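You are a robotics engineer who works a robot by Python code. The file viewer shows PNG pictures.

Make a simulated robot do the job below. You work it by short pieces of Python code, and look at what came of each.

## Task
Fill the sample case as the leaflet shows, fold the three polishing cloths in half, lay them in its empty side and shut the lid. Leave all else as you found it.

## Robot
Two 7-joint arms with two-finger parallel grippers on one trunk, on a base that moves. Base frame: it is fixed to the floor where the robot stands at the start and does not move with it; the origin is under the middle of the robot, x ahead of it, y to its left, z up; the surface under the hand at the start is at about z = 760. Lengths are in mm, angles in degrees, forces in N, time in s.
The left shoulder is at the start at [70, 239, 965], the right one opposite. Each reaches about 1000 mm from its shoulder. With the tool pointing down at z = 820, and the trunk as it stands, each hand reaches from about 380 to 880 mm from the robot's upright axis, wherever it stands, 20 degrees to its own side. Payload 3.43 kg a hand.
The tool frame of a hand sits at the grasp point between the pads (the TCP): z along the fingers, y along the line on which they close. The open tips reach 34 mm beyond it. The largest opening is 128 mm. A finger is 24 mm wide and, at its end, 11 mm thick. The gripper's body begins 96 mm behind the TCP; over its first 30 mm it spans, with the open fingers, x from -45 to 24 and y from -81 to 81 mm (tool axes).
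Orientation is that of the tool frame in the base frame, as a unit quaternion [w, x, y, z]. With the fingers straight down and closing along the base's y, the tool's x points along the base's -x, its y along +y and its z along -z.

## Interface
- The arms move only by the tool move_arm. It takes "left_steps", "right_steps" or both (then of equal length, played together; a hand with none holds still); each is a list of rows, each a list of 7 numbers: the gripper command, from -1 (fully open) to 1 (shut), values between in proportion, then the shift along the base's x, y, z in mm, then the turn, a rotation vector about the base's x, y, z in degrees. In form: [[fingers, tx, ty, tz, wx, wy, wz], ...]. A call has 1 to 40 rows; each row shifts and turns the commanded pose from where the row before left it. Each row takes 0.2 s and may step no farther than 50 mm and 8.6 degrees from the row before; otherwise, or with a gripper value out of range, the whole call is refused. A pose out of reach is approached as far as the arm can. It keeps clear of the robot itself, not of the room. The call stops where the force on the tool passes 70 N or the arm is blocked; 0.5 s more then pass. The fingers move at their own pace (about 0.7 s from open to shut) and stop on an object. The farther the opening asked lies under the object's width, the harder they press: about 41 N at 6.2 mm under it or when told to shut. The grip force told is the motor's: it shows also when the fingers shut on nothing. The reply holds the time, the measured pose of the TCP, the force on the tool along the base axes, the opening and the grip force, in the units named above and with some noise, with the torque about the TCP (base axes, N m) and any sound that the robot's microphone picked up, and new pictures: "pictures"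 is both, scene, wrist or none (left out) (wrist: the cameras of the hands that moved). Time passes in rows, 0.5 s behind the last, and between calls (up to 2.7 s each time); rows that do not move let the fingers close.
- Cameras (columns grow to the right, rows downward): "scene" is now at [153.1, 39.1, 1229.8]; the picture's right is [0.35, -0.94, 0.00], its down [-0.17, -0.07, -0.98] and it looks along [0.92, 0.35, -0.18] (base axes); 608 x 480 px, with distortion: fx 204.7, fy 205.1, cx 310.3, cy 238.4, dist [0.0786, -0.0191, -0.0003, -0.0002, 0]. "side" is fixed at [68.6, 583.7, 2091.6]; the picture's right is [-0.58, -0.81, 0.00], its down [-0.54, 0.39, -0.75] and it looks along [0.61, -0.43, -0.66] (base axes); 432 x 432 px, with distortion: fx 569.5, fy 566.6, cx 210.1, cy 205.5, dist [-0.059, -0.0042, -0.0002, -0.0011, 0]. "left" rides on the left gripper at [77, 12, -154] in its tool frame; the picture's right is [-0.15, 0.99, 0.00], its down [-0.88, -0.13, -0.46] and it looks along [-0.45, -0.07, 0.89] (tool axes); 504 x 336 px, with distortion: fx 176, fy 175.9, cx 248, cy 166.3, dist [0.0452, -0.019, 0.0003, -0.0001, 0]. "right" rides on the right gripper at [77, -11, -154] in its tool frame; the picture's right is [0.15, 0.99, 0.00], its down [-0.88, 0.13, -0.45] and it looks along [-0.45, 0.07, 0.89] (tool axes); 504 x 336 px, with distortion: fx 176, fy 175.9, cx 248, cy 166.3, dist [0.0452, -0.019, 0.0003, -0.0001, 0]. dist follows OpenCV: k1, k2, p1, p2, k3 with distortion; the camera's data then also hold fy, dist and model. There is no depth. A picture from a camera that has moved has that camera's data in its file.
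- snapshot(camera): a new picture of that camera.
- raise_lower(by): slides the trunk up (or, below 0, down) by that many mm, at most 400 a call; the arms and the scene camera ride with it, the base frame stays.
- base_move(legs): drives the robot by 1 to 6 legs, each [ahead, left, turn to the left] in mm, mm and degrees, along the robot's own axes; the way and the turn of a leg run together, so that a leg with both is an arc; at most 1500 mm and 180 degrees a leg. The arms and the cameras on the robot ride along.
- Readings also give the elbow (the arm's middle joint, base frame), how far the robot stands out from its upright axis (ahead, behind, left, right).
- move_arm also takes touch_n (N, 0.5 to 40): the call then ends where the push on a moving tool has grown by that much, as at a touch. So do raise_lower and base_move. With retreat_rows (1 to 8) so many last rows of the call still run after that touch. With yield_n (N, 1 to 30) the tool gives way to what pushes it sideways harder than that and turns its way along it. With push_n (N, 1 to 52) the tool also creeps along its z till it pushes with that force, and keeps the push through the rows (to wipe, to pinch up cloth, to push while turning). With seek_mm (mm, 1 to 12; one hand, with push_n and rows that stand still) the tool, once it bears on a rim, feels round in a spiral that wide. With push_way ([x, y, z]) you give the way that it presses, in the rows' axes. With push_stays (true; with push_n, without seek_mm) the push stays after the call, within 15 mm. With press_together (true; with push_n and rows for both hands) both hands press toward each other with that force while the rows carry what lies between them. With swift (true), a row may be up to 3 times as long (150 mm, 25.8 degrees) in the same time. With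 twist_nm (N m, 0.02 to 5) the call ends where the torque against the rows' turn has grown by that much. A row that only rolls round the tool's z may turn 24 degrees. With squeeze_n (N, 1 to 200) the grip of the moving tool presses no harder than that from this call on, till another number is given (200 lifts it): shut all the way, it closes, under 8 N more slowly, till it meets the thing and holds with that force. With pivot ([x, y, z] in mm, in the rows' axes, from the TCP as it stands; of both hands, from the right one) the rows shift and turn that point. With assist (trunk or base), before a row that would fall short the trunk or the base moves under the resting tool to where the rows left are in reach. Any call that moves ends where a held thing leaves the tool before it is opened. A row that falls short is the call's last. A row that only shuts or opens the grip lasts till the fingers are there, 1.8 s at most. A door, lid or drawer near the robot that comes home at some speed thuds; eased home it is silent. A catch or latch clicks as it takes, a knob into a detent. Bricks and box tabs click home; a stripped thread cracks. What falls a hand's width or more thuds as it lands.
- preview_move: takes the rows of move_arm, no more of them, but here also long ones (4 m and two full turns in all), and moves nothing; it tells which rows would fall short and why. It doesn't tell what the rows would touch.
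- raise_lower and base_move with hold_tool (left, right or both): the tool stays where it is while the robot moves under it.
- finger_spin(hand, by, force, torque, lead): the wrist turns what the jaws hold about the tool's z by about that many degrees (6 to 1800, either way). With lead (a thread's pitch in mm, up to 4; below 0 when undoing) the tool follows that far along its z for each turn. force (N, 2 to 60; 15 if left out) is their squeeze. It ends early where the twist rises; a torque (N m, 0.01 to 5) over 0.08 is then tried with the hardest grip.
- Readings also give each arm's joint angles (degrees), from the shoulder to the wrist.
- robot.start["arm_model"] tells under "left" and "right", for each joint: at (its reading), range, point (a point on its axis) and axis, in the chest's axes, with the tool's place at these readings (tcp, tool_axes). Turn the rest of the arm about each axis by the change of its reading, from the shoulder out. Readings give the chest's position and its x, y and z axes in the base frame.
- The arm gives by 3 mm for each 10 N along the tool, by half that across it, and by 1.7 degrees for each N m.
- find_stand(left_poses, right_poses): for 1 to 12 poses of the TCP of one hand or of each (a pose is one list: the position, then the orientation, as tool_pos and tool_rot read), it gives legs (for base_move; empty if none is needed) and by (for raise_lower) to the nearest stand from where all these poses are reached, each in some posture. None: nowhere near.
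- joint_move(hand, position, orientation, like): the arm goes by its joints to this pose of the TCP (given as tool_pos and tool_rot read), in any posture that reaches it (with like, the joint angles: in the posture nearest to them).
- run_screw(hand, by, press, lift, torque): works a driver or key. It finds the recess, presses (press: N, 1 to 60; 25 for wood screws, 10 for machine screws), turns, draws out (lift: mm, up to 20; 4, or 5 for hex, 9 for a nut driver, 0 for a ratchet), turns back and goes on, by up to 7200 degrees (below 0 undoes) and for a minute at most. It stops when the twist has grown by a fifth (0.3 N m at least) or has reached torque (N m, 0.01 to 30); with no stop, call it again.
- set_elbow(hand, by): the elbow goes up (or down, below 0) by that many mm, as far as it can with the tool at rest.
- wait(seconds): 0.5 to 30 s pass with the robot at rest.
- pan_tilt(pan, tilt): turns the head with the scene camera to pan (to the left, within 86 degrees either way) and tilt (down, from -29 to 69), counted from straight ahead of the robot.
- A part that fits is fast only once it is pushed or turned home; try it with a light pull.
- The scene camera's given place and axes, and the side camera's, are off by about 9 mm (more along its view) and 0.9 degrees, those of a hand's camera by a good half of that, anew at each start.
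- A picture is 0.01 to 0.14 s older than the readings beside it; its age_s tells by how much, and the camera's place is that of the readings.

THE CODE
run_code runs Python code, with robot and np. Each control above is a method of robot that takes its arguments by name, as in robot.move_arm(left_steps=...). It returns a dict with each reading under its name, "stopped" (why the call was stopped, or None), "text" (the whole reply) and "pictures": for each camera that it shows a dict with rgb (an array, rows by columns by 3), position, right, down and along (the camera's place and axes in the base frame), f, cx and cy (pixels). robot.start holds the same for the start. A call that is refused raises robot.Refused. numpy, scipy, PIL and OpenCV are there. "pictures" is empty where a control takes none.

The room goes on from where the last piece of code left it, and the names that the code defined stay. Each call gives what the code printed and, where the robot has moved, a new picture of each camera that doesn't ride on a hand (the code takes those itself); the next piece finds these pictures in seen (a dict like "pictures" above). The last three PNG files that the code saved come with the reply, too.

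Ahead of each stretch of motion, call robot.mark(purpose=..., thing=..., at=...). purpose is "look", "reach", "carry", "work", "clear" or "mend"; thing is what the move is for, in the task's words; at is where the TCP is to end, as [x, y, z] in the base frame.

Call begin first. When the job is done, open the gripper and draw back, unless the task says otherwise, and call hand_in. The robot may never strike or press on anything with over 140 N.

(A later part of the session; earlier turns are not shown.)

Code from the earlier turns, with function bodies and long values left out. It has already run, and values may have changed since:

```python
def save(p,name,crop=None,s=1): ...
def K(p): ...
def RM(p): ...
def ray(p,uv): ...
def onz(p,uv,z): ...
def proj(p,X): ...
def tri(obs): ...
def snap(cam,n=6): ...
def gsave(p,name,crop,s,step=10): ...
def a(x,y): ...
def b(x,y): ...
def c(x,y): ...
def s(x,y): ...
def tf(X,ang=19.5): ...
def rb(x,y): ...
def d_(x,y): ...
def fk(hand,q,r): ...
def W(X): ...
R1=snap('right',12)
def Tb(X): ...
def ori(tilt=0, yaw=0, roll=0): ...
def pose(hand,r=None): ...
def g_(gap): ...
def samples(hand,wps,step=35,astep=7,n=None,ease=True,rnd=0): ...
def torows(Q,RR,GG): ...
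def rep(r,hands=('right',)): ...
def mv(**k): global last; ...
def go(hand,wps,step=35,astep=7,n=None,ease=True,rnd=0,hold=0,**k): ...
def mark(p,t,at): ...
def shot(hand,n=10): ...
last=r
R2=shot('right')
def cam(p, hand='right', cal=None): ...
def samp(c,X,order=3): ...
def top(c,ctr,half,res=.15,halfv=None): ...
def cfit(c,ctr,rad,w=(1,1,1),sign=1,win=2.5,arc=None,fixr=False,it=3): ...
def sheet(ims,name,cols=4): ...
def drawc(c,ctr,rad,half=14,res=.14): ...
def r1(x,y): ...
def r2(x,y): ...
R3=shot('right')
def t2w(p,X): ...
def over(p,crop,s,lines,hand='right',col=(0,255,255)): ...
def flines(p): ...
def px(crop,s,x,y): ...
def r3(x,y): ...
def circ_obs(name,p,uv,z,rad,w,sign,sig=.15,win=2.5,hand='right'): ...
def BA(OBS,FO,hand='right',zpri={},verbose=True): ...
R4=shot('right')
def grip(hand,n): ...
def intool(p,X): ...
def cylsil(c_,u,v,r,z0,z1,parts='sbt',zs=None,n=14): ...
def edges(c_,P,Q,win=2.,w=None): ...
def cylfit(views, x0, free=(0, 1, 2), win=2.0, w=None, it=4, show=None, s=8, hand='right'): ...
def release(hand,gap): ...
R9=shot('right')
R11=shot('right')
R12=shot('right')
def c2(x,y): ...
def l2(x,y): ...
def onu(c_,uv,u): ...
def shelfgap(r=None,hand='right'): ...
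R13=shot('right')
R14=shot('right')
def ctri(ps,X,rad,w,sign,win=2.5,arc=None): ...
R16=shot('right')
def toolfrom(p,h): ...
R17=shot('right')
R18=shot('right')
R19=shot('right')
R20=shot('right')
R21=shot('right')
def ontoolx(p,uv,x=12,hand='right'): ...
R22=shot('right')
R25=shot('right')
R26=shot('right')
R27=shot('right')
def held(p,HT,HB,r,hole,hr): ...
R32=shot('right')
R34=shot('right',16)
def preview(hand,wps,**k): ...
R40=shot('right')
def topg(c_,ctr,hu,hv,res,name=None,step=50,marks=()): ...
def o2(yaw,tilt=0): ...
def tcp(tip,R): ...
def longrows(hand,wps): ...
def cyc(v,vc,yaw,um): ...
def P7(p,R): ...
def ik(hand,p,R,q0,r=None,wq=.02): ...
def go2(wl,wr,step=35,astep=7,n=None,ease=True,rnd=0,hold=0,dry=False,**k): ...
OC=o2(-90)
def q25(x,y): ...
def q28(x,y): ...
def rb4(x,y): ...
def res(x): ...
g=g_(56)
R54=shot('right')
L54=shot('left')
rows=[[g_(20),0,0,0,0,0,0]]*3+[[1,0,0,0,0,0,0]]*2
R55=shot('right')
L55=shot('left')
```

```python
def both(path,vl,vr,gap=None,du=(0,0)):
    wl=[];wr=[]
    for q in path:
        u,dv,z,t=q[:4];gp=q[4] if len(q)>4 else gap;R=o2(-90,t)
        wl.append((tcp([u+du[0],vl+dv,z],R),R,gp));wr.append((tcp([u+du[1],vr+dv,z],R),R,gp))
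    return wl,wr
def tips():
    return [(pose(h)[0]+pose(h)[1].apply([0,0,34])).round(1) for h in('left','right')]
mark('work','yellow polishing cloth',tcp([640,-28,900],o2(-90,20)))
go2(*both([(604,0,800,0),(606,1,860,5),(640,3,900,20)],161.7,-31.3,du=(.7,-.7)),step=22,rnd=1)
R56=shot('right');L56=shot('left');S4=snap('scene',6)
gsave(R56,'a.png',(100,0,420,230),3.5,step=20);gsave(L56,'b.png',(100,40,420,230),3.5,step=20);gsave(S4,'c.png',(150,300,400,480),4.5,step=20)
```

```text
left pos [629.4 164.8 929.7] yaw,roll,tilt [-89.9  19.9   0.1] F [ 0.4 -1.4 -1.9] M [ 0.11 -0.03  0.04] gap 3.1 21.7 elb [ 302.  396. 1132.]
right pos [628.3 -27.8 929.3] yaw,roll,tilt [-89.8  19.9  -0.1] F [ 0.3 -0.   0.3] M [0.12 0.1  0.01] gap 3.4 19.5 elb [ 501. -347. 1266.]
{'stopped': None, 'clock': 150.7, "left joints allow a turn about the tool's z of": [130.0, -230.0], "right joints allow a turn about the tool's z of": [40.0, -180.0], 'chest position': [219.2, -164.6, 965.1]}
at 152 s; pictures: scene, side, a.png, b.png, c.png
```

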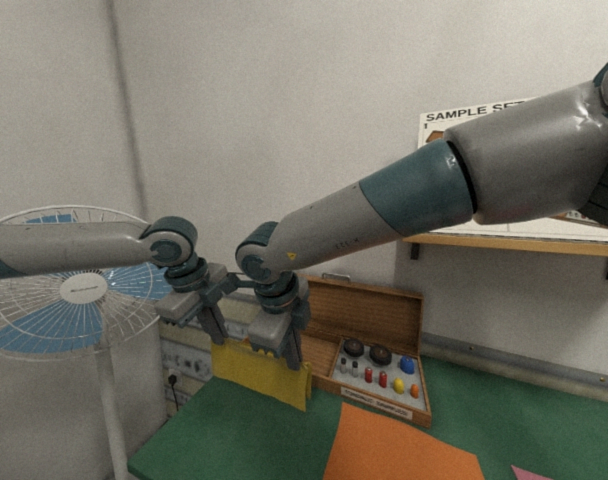

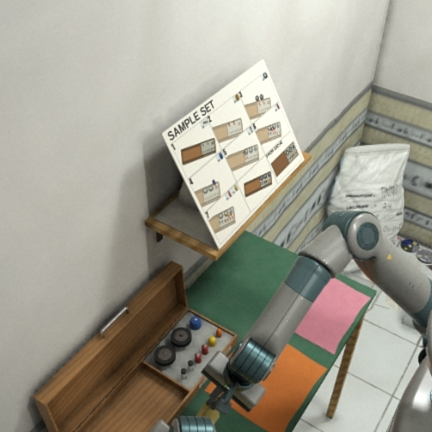

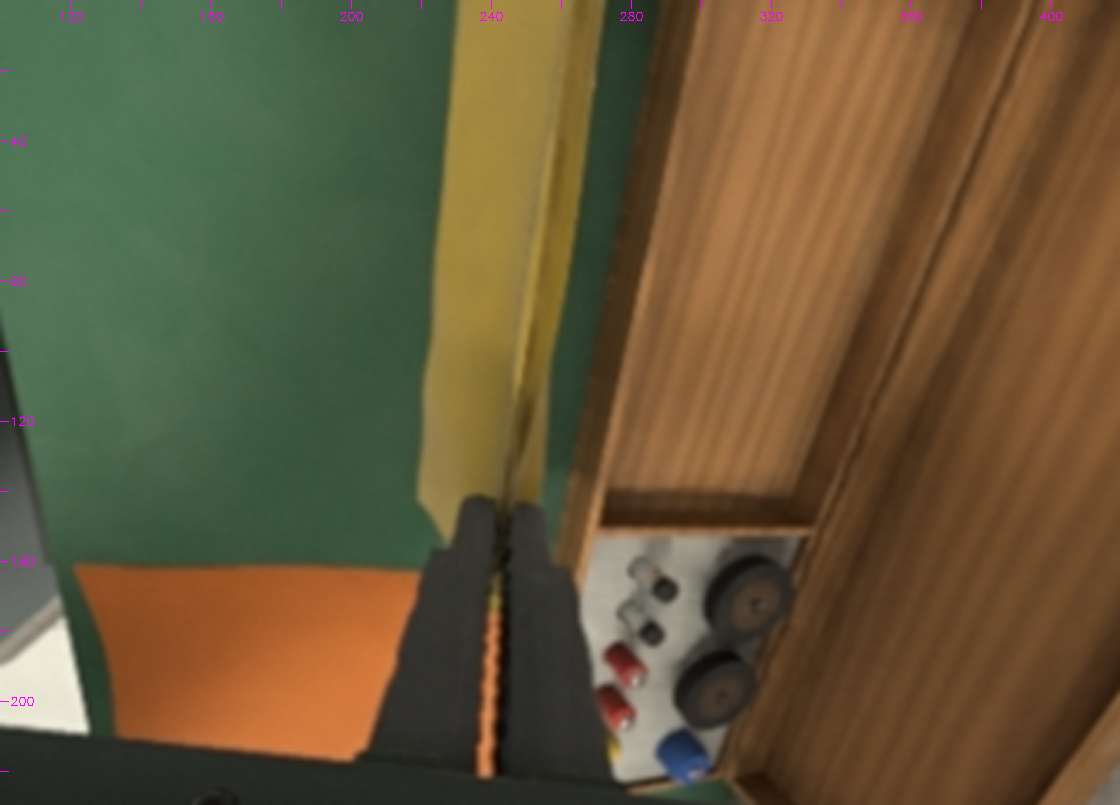

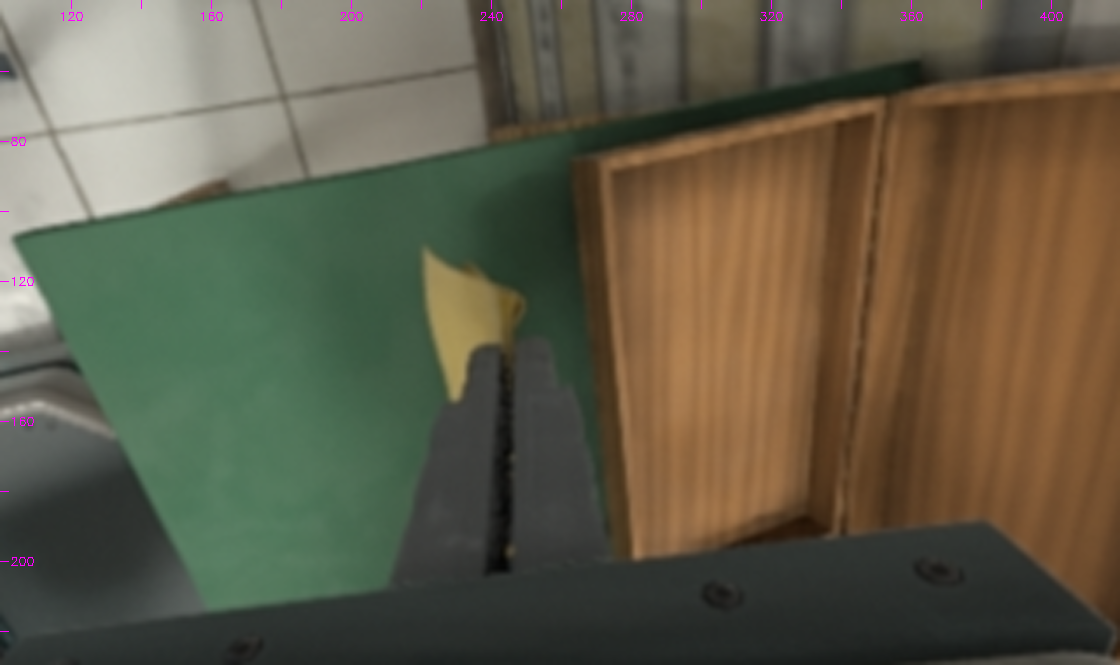

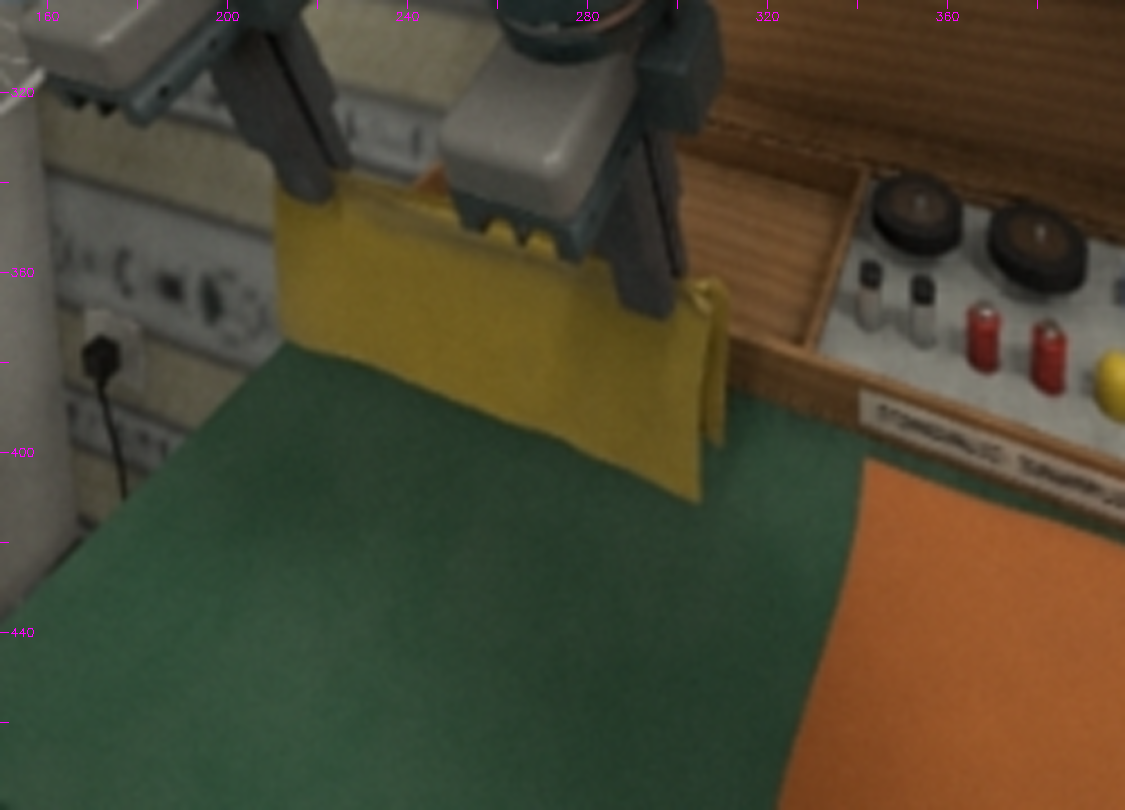

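```python
cs=cam(S4,'scene')
print(tips())
print('near right',tri([(cs,px((150,300),4.5,699,502)),(cam(R56),px((100,0),3.5,417,497))]))
print('far right',tri([(cs,px((150,300),4.5,722,446)),(cam(R56),px((100,0),3.5,543,500))]))
print('near left',tri([(cs,px((150,300),4.5,283,340)),(cam(L56,'left'),px((100,40),3.5,425,247))]))
def onv(c_,uv,v):
    d=ray(c_,uv);o=c_['position'];return np.squeeze(o+d*((v-o[1])/d[:,1])[:,None])
print(onv(cs,[px((150,300),4.5,699,502),px((150,300),4.5,722,446),px((150,300),4.5,712,285)],-53).round(1))
gsave(S4,'c.png',(280,350,330,420),14,step=10);gsave(L56,'b.png',(205,95,275,165),12,step=10)
```

```text
[array([641. , 164.8, 897.7]), array([639.8, -27.7, 897.3])]
near right (array([636.4, -52.1, 803.3]), [[0.0, -0.0], [-0.0, -0.0]])
far right (array([694.4, -50.1, 786.6]), [[3.9, -6.0], [-6.2, -4.4]])
near left (array([638.7, 195. , 798.2]), [[-0.4, 0.3], [0.6, 0.2]])
[[634.1 -53.  806.2]
 [662.2 -53.  805.3]
 [648.6 -53.  899.7]]
at 152 s; pictures: c.png, b.png
```

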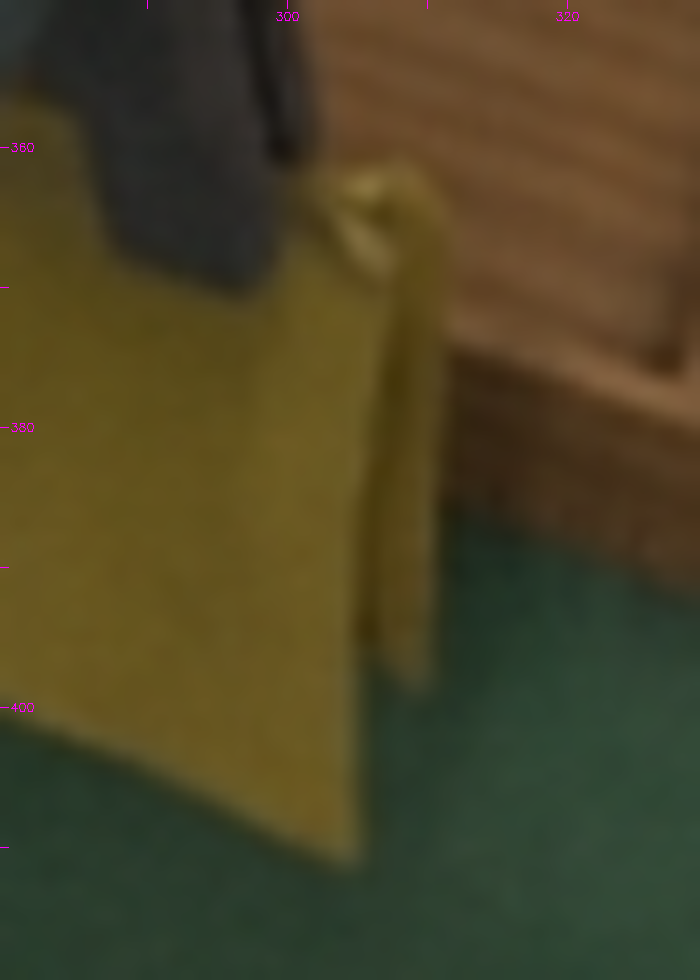

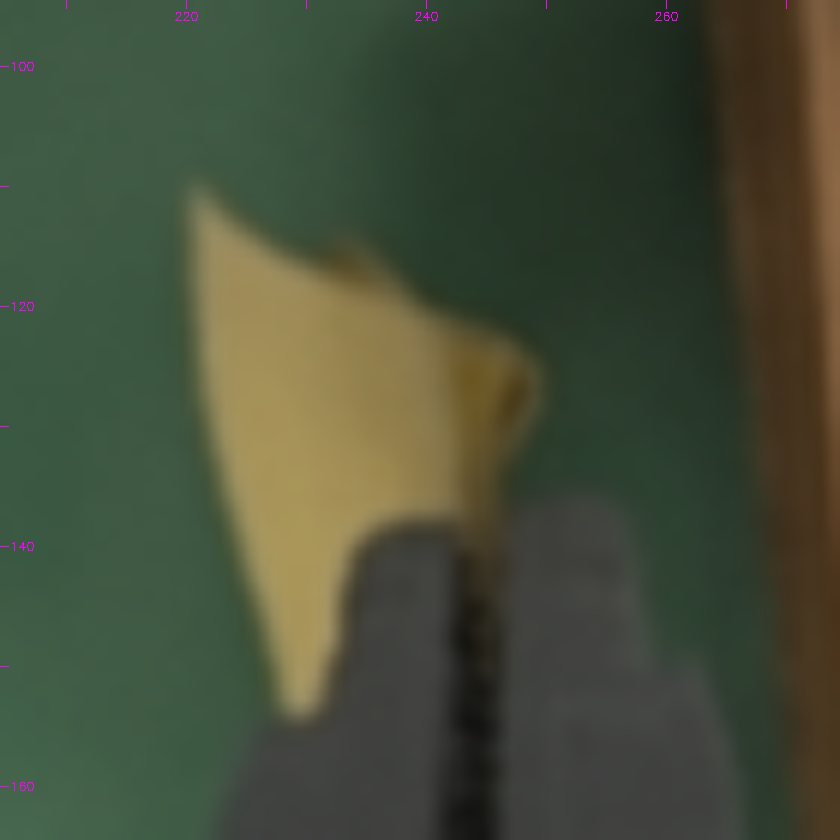

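```python
VL,VR=162.8,-29.7
mark('carry','yellow polishing cloth',tcp([777,VR,782],o2(-90,35)))
path=[(700,0,910,28),(800,0,908,35),(860,0,895,35),(867,0,876,35)]
go2(*both(path,VL,VR),step=25,rnd=1,dry=True)
go2(*both(path,VL,VR),step=25,rnd=1)
print(tips(),shelfgap())
R57=shot('right');L57=shot('left');S5=snap('scene',6)
gsave(R57,'a.png',(100,0,420,230),3.5,step=20);gsave(L57,'b.png',(100,40,420,230),3.5,step=20);gsave(S5,'c.png',(210,260,400,420),5.5,step=20)
```

```text
12 every row is in reach
left pos [847.7 162.7 903.2] yaw,roll,tilt [-89.9  35.    0.1] F [ 1.  -2.5 -2.8] M [ 0.25 -0.12  0.19] gap 3.1 21.1 elb [ 424.  334. 1158.]
right pos [847.6 -29.5 904. ] yaw,roll,tilt [-90.2  35.    0. ] F [ 1.5 -0.4  2.3] M [0.19 0.5  0.07] gap 3.4 19.2 elb [ 566. -329. 1177.]
{'stopped': None, 'clock': 155.2, "left joints allow a turn about the tool's z of": [130.0, -210.0], "right joints allow a turn about the tool's z of": [150.0, -160.0], 'chest position': [220.3, -164.3, 965.2]}
[array([867.2, 162.6, 875.3]), array([867. , -29.6, 876.1])] 67
at 155 s; pictures: scene, side, a.png, b.png, c.png
```

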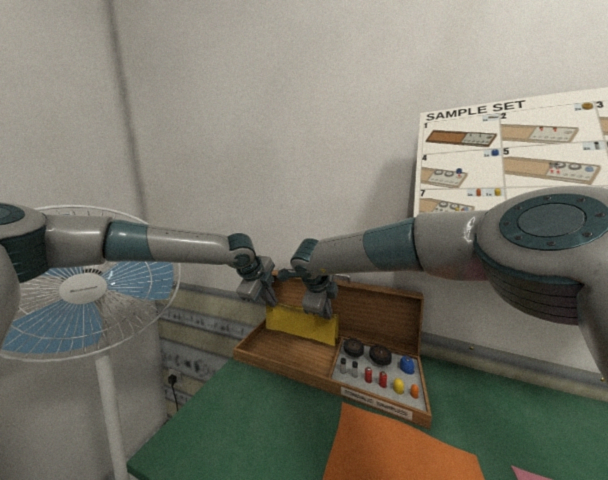

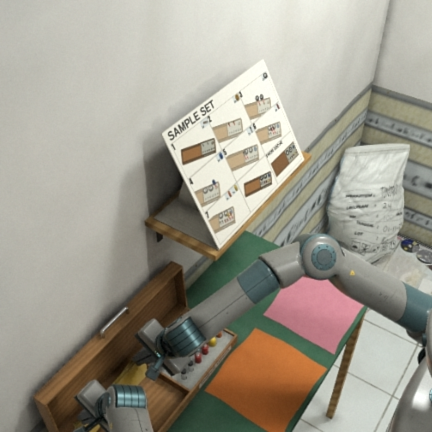

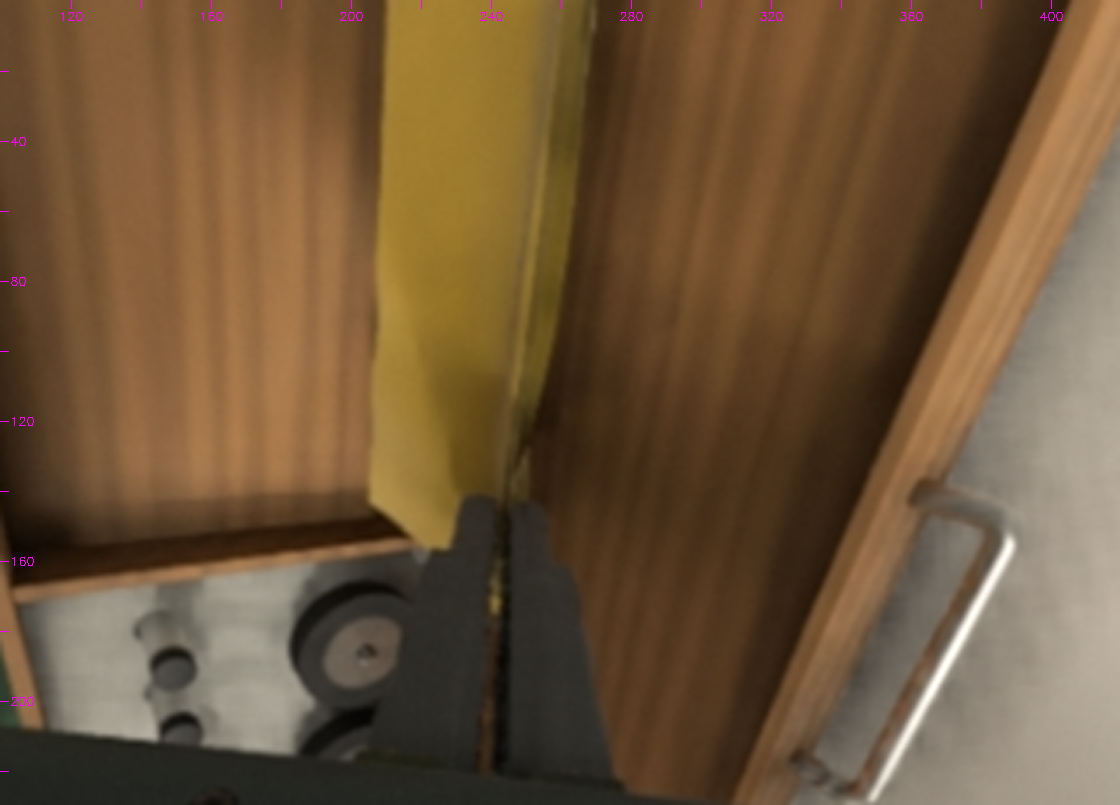

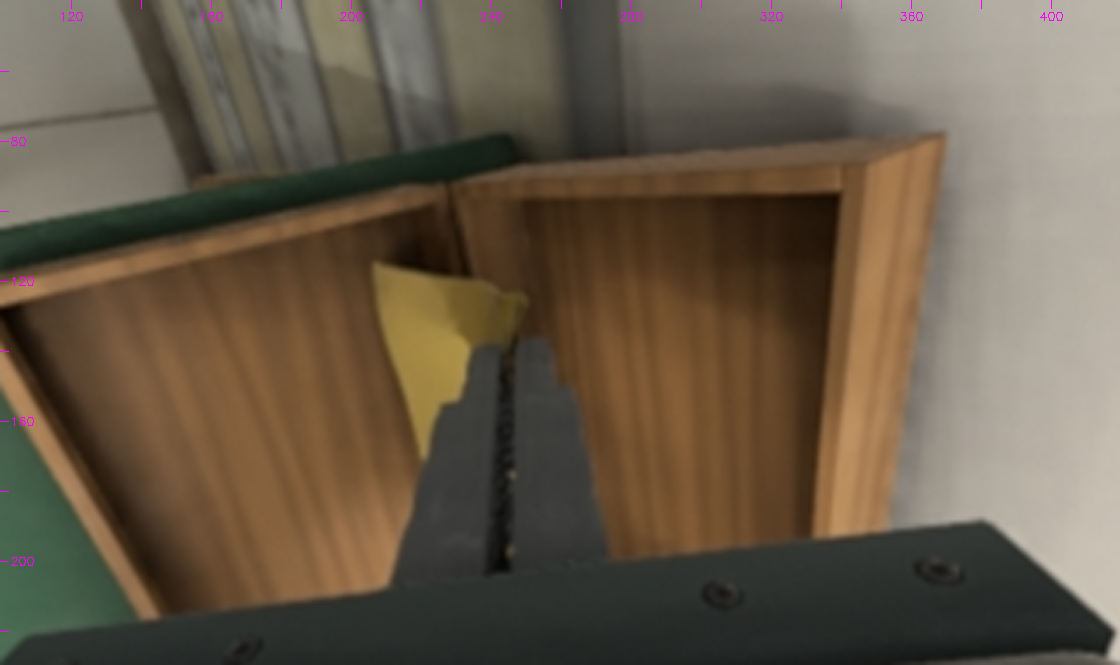

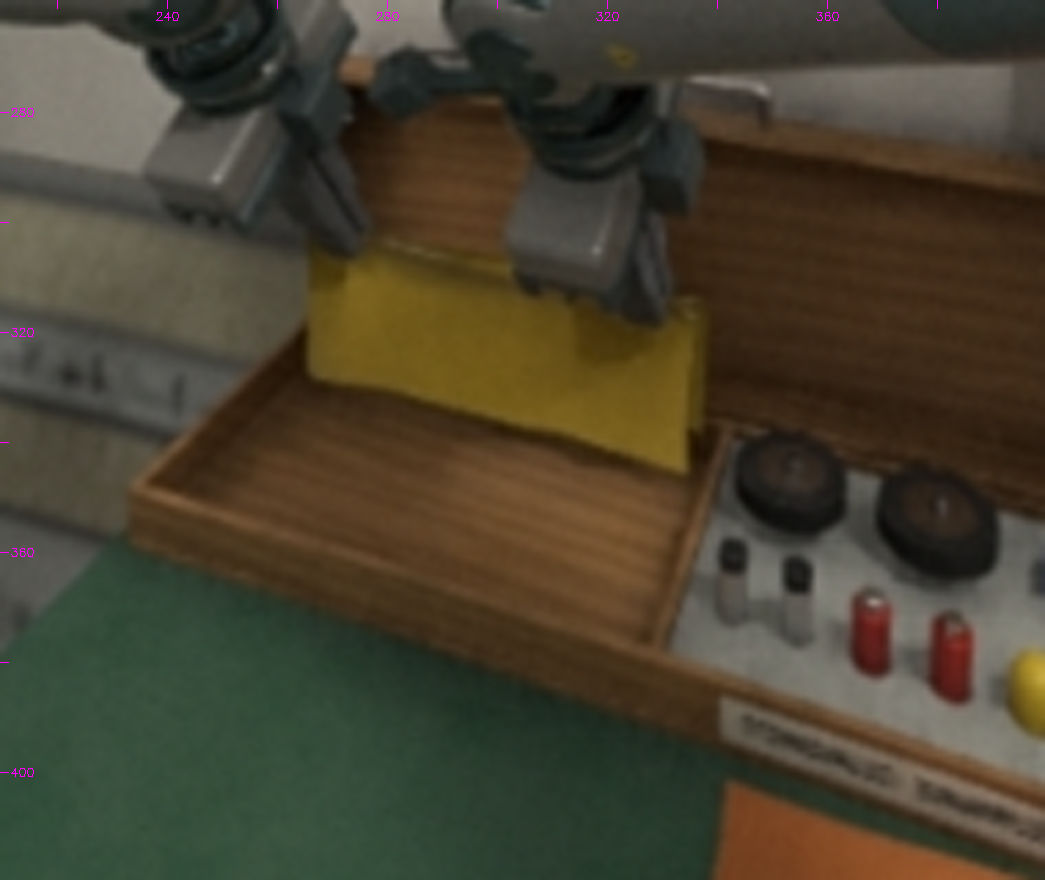

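```python
cs=cam(S5,'scene')
print('near right',tri([(cs,px((210,260),5.5,688,473)),(cam(R57),px((100,0),3.5,369,501))]))
print('near left',tri([(cs,px((210,260),5.5,308,377)),(cam(L57,'left'),px((100,40),3.5,374,262))]))
print('far right',onv(cs,px((210,260),5.5,703,432),-55))
path=[(862,0,864,35),(850,0,854,35),(822,0,828,35),(796,0,801,35),(779,0,783,35)]
go2(*both(path,VL,VR),step=10,rnd=1)
print(tips())
R58=shot('right');L58=shot('left');S6=snap('scene',6)
gsave(R58,'a.png',(100,0,420,230),3.5,step=20);gsave(L58,'b.png',(100,40,420,230),3.5,step=20);gsave(S6,'c.png',(210,260,400,420),5.5,step=20)
```

```text
near right (array([865.7, -55.4, 782.1]), [[-0.0, 0.0], [0.0, 0.0]])
near left (array([864.5, 192.8, 779.7]), [[0.0, -0.0], [-0.1, -0.0]])
far right [902.3878877  -55.         781.88384181]
left pos [759.7 162.4 811.7] yaw,roll,tilt [-89.8  35.1   0.1] F [ 1.6 -2.7 -2.5] M [ 0.31 -0.02  0.23] gap 3.1 21.5 elb [ 383.  379. 1108.]
right pos [759.7 -29.6 811.2] yaw,roll,tilt [-90.2  35.1  -0.1] F [1.9 0.1 2.2] M [0.08 0.56 0.  ] gap 3.4 19.5 elb [ 581. -334. 1154.]
{'stopped': None, 'clock': 158.9, "left joints allow a turn about the tool's z of": [180.0, -200.0], "right joints allow a turn about the tool's z of": [160.0, -180.0], 'chest position': [219.8, -164.3, 965.3]}
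[array([779.2, 162.4, 783.9]), array([779.2, -29.6, 783.4])]
at 159 s; pictures: scene, side, a.png, b.png, c.png
```

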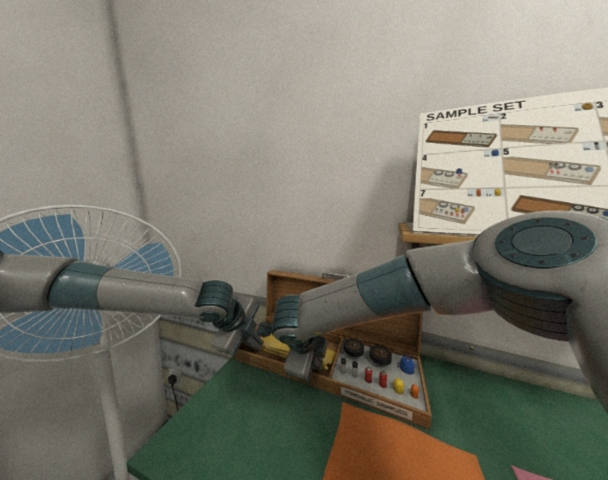

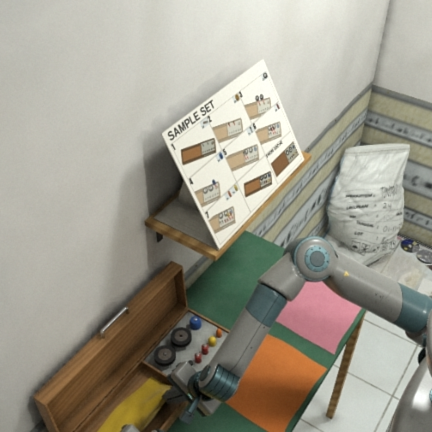

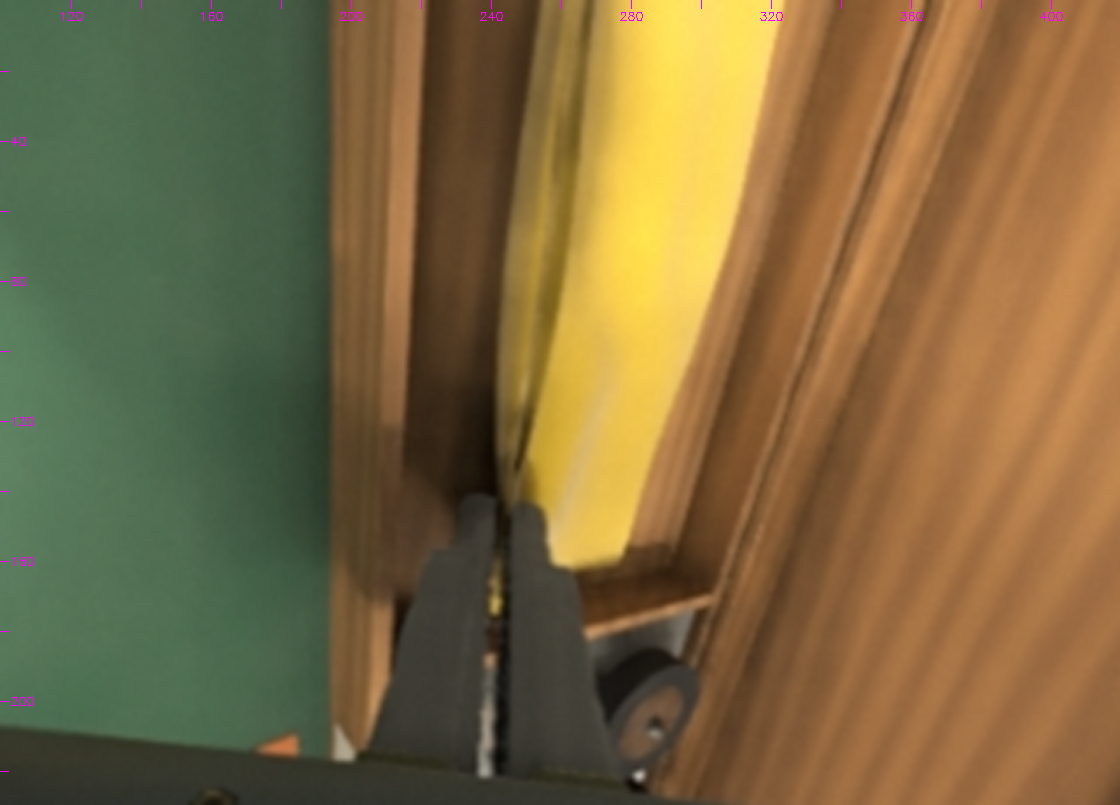

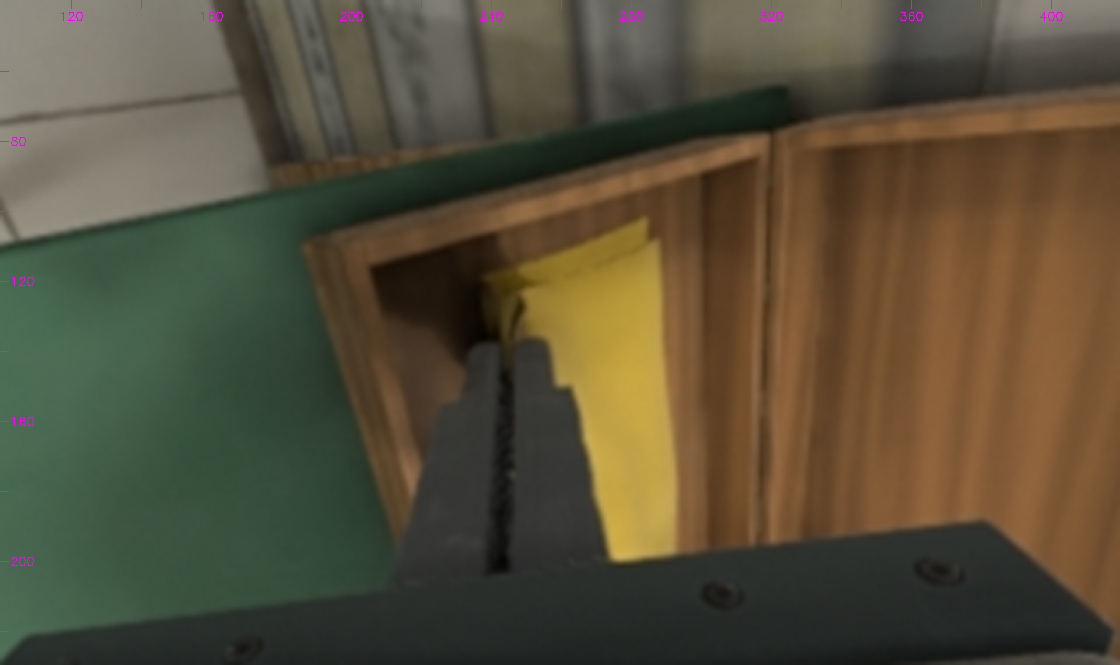

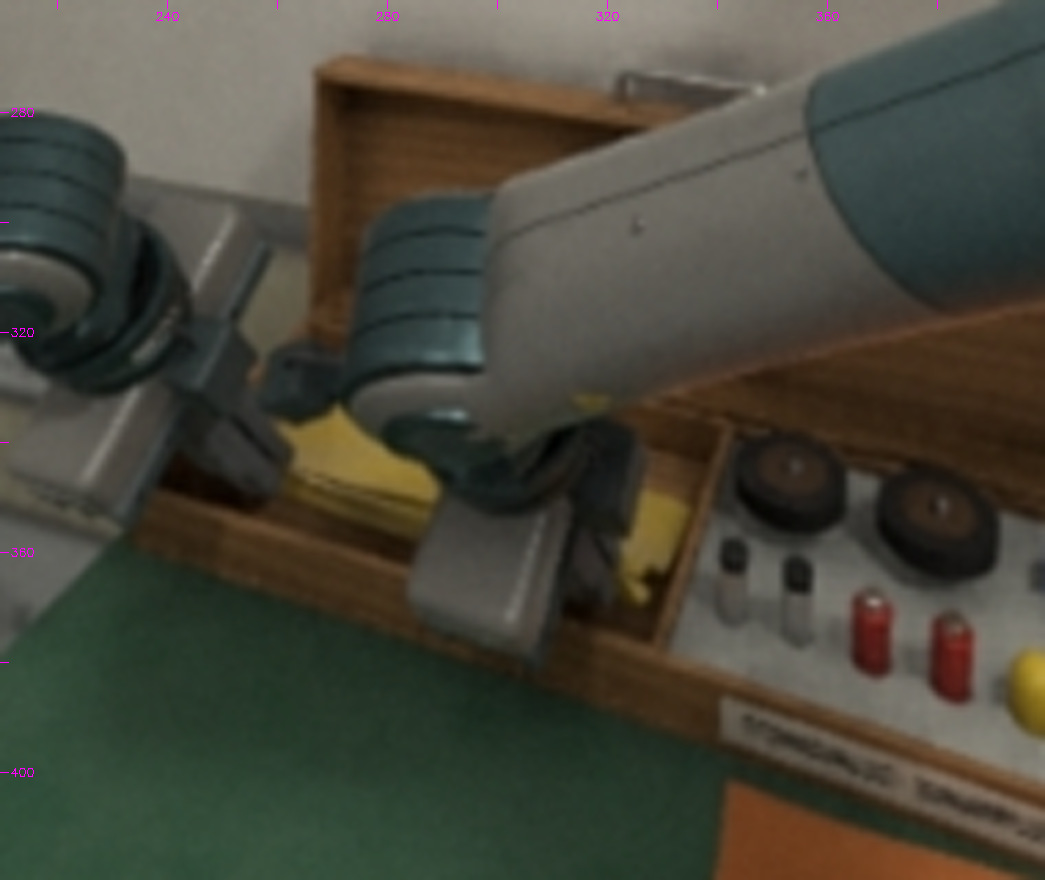

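```python
mark('clear','yellow polishing cloth',tcp([735,VR,860],o2(-90,25)))
mv(left_steps=[[g_(18),0,0,0,0,0,0]],right_steps=[[g_(18),0,0,0,0,0,0]])
go2(*both([(764,0,805,35,18),(730,0,865,25,30)],VL,VR),step=18,rnd=1)
R59=shot('right');L59=shot('left');D2=snap('side',6)
gsave(R59,'a.png',(150,0,420,230),4,step=20);gsave(L59,'b.png',(150,40,420,230),4,step=20);gsave(D2,'c.png',(80,320,240,432),6,step=20)
```

```text
left pos [760.  162.  811.1] yaw,roll,tilt [-89.9  35.    0.1] F [ 1.2 -2.1 -2.4] M [ 0.31 -0.09  0.21] gap 17.9 0.1 elb [ 383.  379. 1109.]
right pos [760.  -30.1 810.8] yaw,roll,tilt [-90.2  35.    0. ] F [ 2.6 -0.6  2.3] M [0.11 0.64 0.02] gap 18.2 0.1 elb [ 581. -334. 1154.]
{'stopped': None, 'clock': 159.5, "left joints allow a turn about the tool's z of": [180.0, -200.0], "right joints allow a turn about the tool's z of": [160.0, -180.0], 'chest position': [219.9, -164.4, 965.3]}
left pos [714.8 162.9 896.3] yaw,roll,tilt [-90.   25.3  -0. ] F [ 0.7 -1.6 -2.4] M [ 0.26 -0.1   0.11] gap 29.1 0.2 elb [ 351.  375. 1147.]
right pos [715.  -29.8 895.7] yaw,roll,tilt [-89.7  25.4   0.1] F [ 1.3 -0.5 -0.2] M [ 0.09  0.22 -0.01] gap 30.4 0.0 elb [ 567. -358. 1191.]
{'stopped': None, 'clock': 161.6, "left joints allow a turn about the tool's z of": [130.0, -210.0], "right joints allow a turn about the tool's z of": [170.0, -170.0], 'chest position': [219.7, -164.5, 965.4]}
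at 162 s; pictures: scene, side, a.png, b.png, c.png
```

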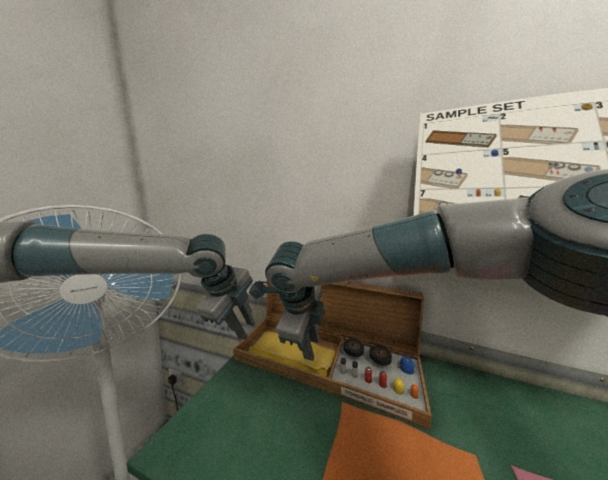

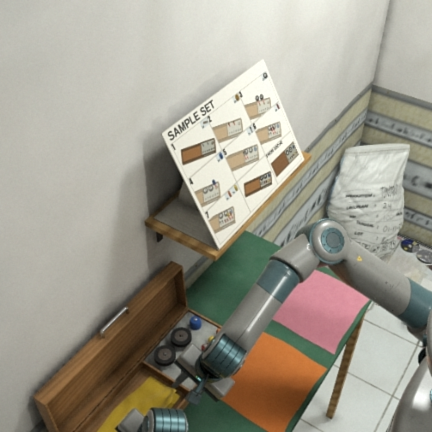

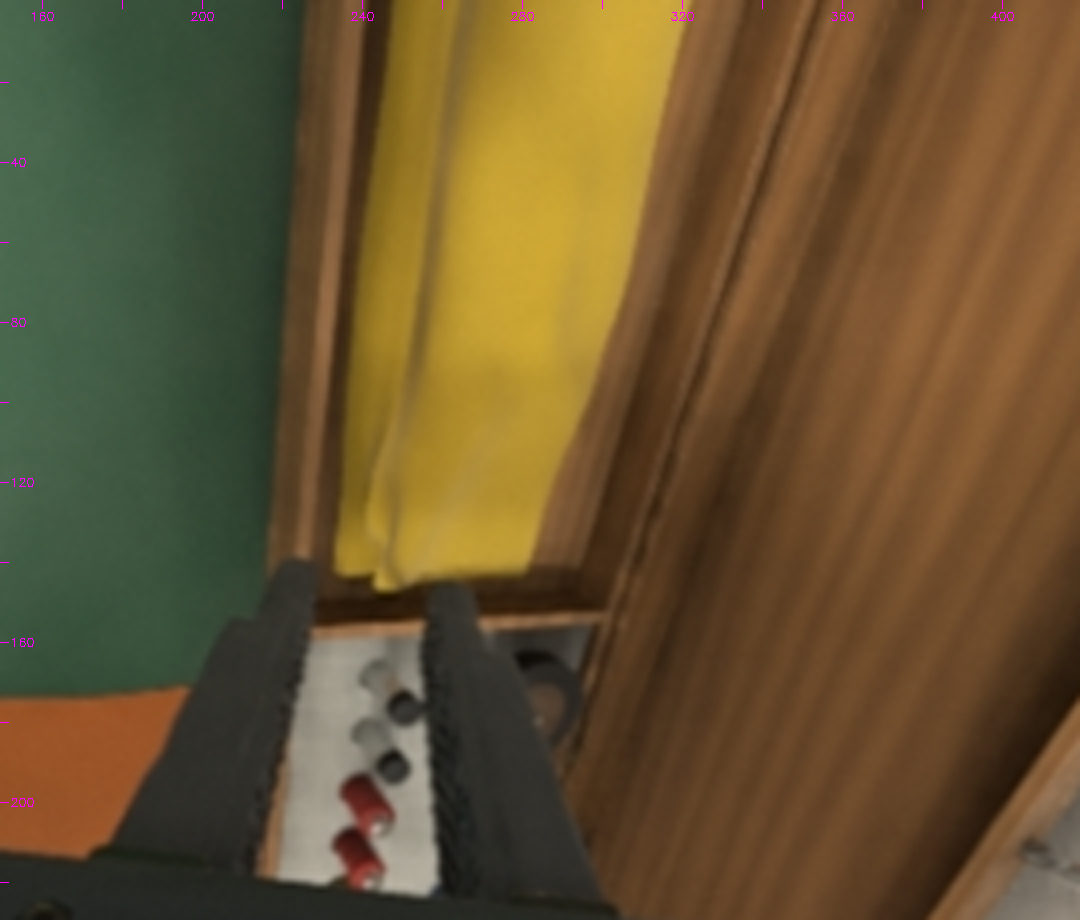

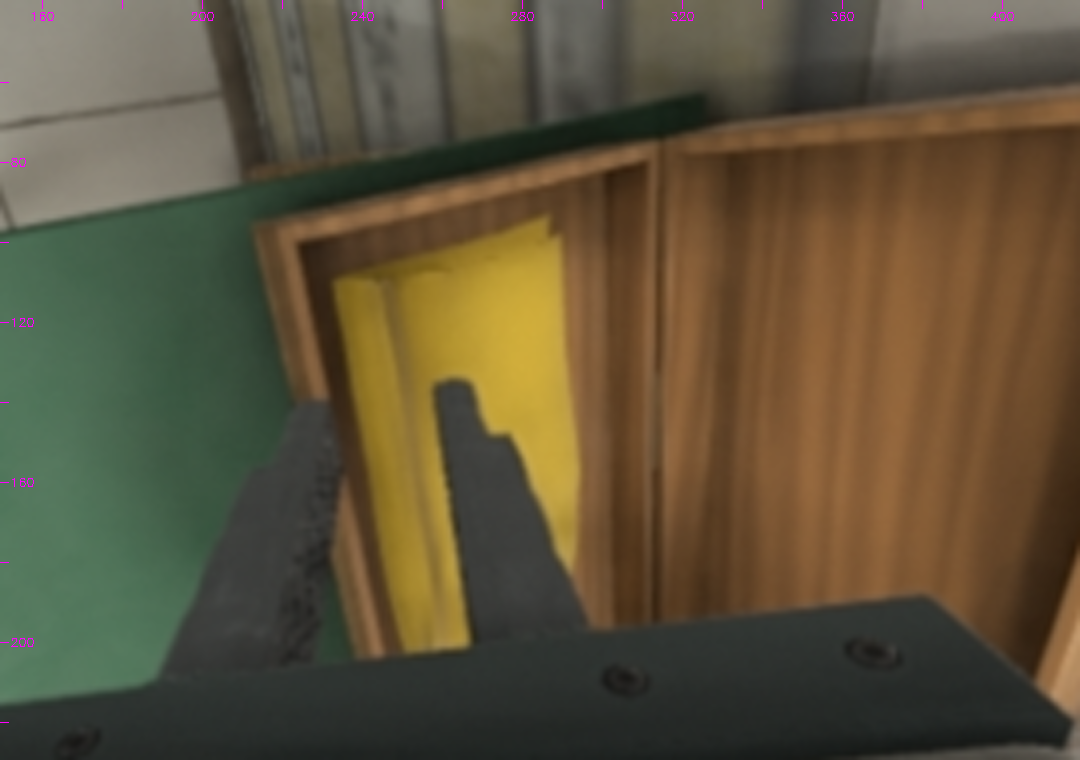

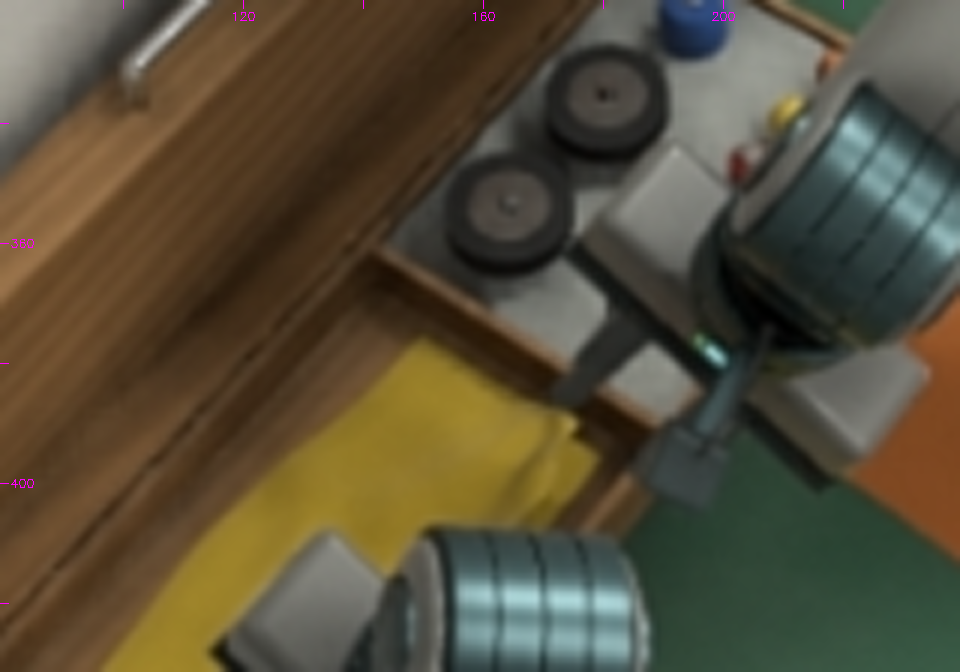

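```python
a_=topg(cam(L59,'left'),[817,70,768],95,155,.45);b_=topg(cam(R59),[817,70,768],95,155,.45);sheet([a_,b_],'a.png')
print('wheel1',ctri([R20,R21,R57,R34],[853.8,-114,808],18.5,(1,1,1),-1,3))
print('wheel1',ctri([R20,R21,R57],[853.8,-114,808],18.5,(1,1,1),-1,3))
print('wheel2',ctri([R25,R26,R56],[854.3,-186,808],18.5,(1,1,1),-1,3))
ims=[]
for p in (R20,R21,R57,R56): ims.append(drawc(cam(p),[853.8,-114,808],[18.5,29],35,.2))
for p in (R25,R26,R56,R40): ims.append(drawc(cam(p),[854.3,-186,808],[18.5,29],35,.2))
sheet(ims,'b.png')
```

```text
wheel1 (array([ 852.6, -113.7,  811.5]), [[-0.2, 0.2], [-0.3, 0.3], [-0.5, -0.2], [0.1, 0.1]])
wheel1 (array([ 852.6, -113.7,  811.5]), [[-0.2, 0.3], [-0.2, 0.3], [-0.5, -0.2]])
wheel2 (array([ 852.2, -186. ,  812.4]), [[-0.0, 0.2], [-0.1, 0.4], [-0.3, -0.1]])
at 162 s; pictures: a.png, b.png
```

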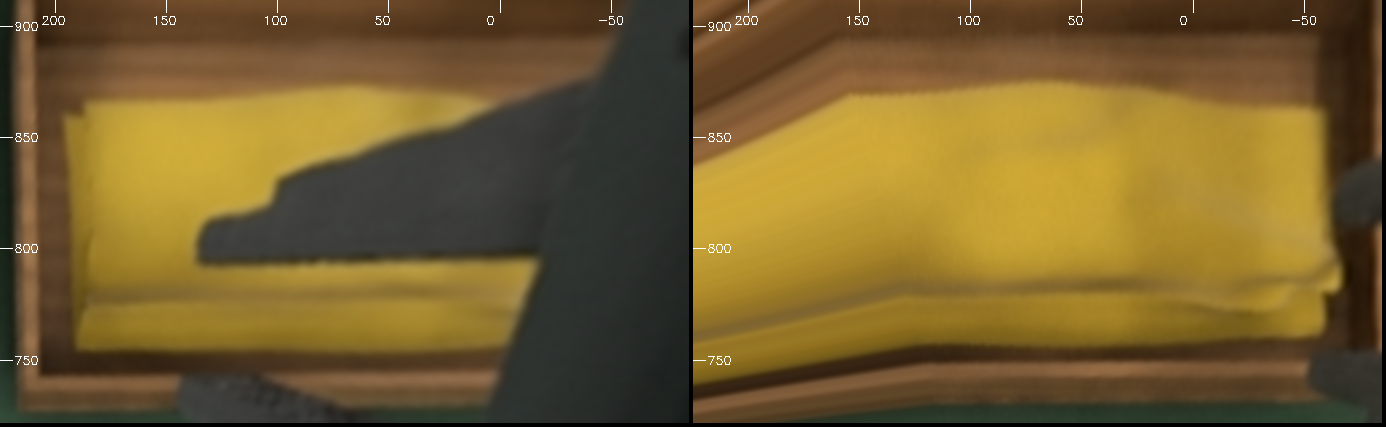

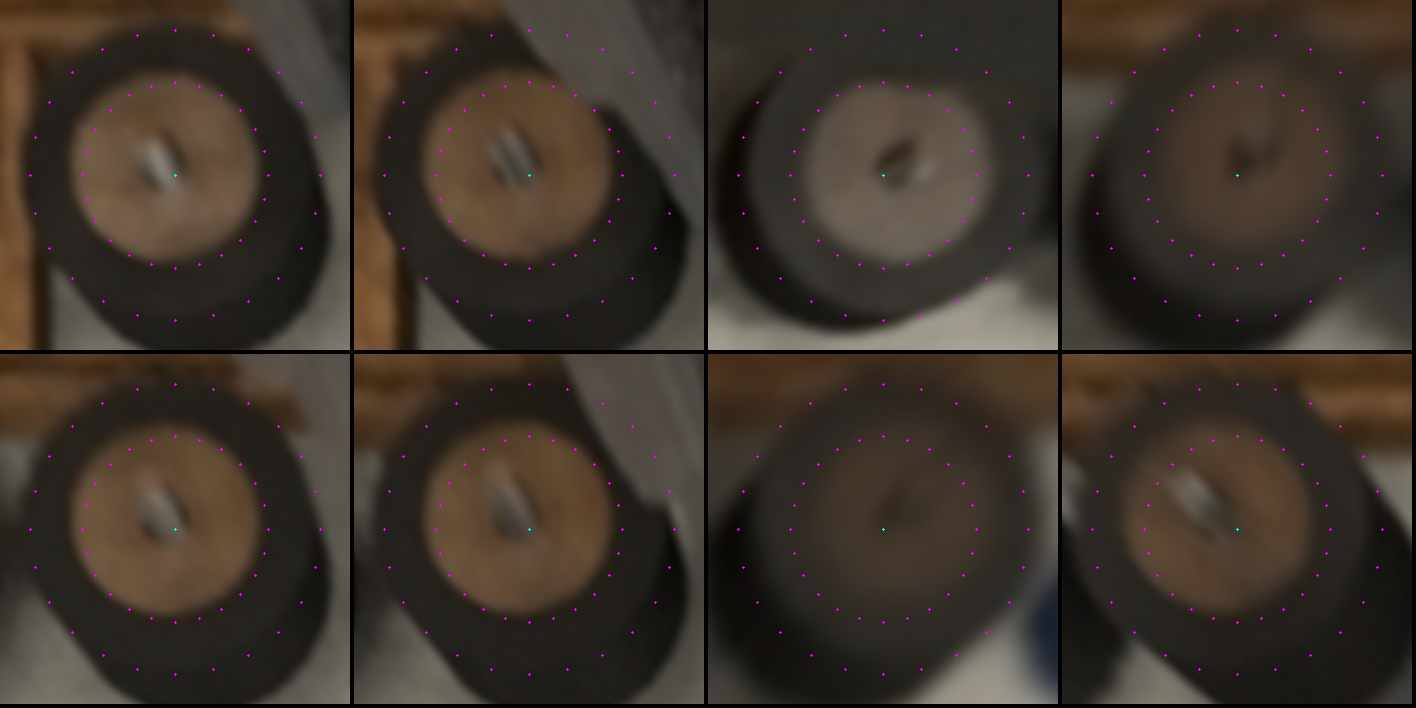

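```python
ims=[]
print('spacer on table',cylfit([(R3,'bt',None),(R4,'bt',None),(R2,'bt',None)],[627.6,-90.6,9.3,760,770.5],free=(2,3,4),win=1.6,show=ims,s=8))
print('spacer1 on pin',cylfit([(R11,'sb',None),(R12,'sb',None)],[853.8,-114,9.3,785,795],free=(2,3),win=1.6,show=ims,s=8))
print('spacer2 on pin',cylfit([(R16,'sb',None),(R17,'sb',None)],[854.3,-186,9.3,785,795],free=(2,3),win=1.6,show=ims,s=8))
sheet(ims,'a.png',7);ims=[]
print('wheel on table',cylfit([(R13,'bt',None),(R14,'bt',None),(R9,'b',None)],[885.3,-531,29,760,772],free=(2,3,4),w=(0,1,0),show=ims,s=5))
print('wheel2 on table',cylfit([(R13,'b',None),(R18,'bt',None),(R9,'b',None),(R1,'b',None)],[915.3,-628,29,760,772],free=(0,1,3,4),w=(0,1,0)))
print('wheel1 on pin',cylfit([(R20,'bt',None),(R21,'b',None)],[853.8,-114,29,797,810],free=(3,4),w=(1,1,1),show=ims,s=5))
print('wheel2 on pin',cylfit([(R25,'bt',None),(R26,'b',None)],[854.3,-186,29,797,810],free=(3,4),w=(1,1,1),show=ims,s=5))
sheet(ims,'b.png',4)
for nm,ps,X in (('w1',(R20,R21,R57,R25),[853.8,-114,811]),('w2',(R25,R26,R40),[854.3,-186,811]),('w1 table',(R1,R2,R9,R13,R14,R18,R27,R32),[885.3,-531,772]),('w2 table',(R2,R9,R13,R14,R18,R19,R22),[915.3,-628,772])):
    for p in ps:
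        Y,rd,e=cfit(cam(p),X,18.5,(1,1,1),-1,3);print(nm,Y.round(1),round(rd,1),round(e,2),'dir',((Y-cam(p)['position'])/(cam(p)['position'][2]-Y[2])).round(2)[:2])
```

```text
spacer on table (array([627.6 , -90.6 ,   8.66, 758.28, 771.53]), 0.2)
spacer1 on pin (array([ 853.8 , -114.  ,    8.65,  784.81,  795.  ]), 0.41)
spacer2 on pin (array([ 854.3 , -186.  ,    8.65,  784.53,  795.  ]), 0.3)
wheel on table (array([ 885.3 , -531.  ,   29.36,  758.83,  770.98]), 0.11)
wheel2 on table (array([ 914.51, -627.56,   29.  ,  759.23,  772.04]), 0.1)
wheel1 on pin (array([ 853.8 , -114.  ,   29.  ,  796.41,  809.88]), 0.46)
wheel2 on pin (array([ 854.3 , -186.  ,   29.  ,  796.33,  810.26]), 0.4)
w1 [ 852.7 -113.4  811. ] 18.3 0.1 dir [0.91 0.5 ]
w1 [ 852.6 -113.3  811. ] 18.2 0.15 dir [1.09 0.6 ]
w1 [ 853.6 -114.7  811. ] 18.1 0.15 dir [ 0.45 -0.75]
w1 [ 852.6 -113.2  811. ] 18.2 0.15 dir [0.98 1.01]
w2 [ 853.2 -185.4  811. ] 18.3 0.1 dir [0.98 0.5 ]
w2 [ 853.2 -185.4  811. ] 18.3 0.15 dir [1.14 0.59]
w2 [ 853.  -185.5  811. ] 18.2 0.2 dir [1.22 1.15]
w1 table [ 882.3 -529.5  772. ] 20.9 1.72 dir [ 0.58 -0.58]
w1 table [ 885.6 -531.3  772. ] 18.2 0.46 dir [ 1.5  -1.42]
w1 table [ 886.6 -531.9  772. ] 18.4 0.17 dir [ 1.83 -0.63]
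w1 table [ 885.3 -531.   772. ] 18.4 0.1 dir [0.93 0.05]
w1 table [ 885.2 -531.2  772. ] 18.5 0.05 dir [1.09 0.04]
w1 table [ 886.  -531.7  772. ] 15.6 1.14 dir [0.75 0.66]
w1 table [ 884.3 -527.2  772. ] 16.6 1.46 dir [1.53 0.37]
w1 table [ 888.3 -532.7  772. ] 18.1 1.16 dir [1.08 0.63]
w2 table [ 914.2 -627.1  772. ] 17.9 0.49 dir [ 1.6  -1.78]
w2 table [ 915.6 -628.6  772. ] 18.6 0.41 dir [ 2.01 -1.24]
w2 table [ 914.6 -627.8  772. ] 18.3 0.15 dir [ 1.11 -0.55]
w2 table [ 914.6 -628.1  772. ] 18.3 0.1 dir [ 1.32 -0.7 ]
w2 table [ 915.3 -627.7  772. ] 18.4 0.09 dir [0.93 0.06]
w2 table [ 914.9 -628.1  772. ] 18.4 0.1 dir [1.09 0.05]
w2 table [ 917.4 -627.9  772. ] 16.7 1.39 dir [ 1.48 -0.59]
at 162 s; pictures: a.png, b.png
```

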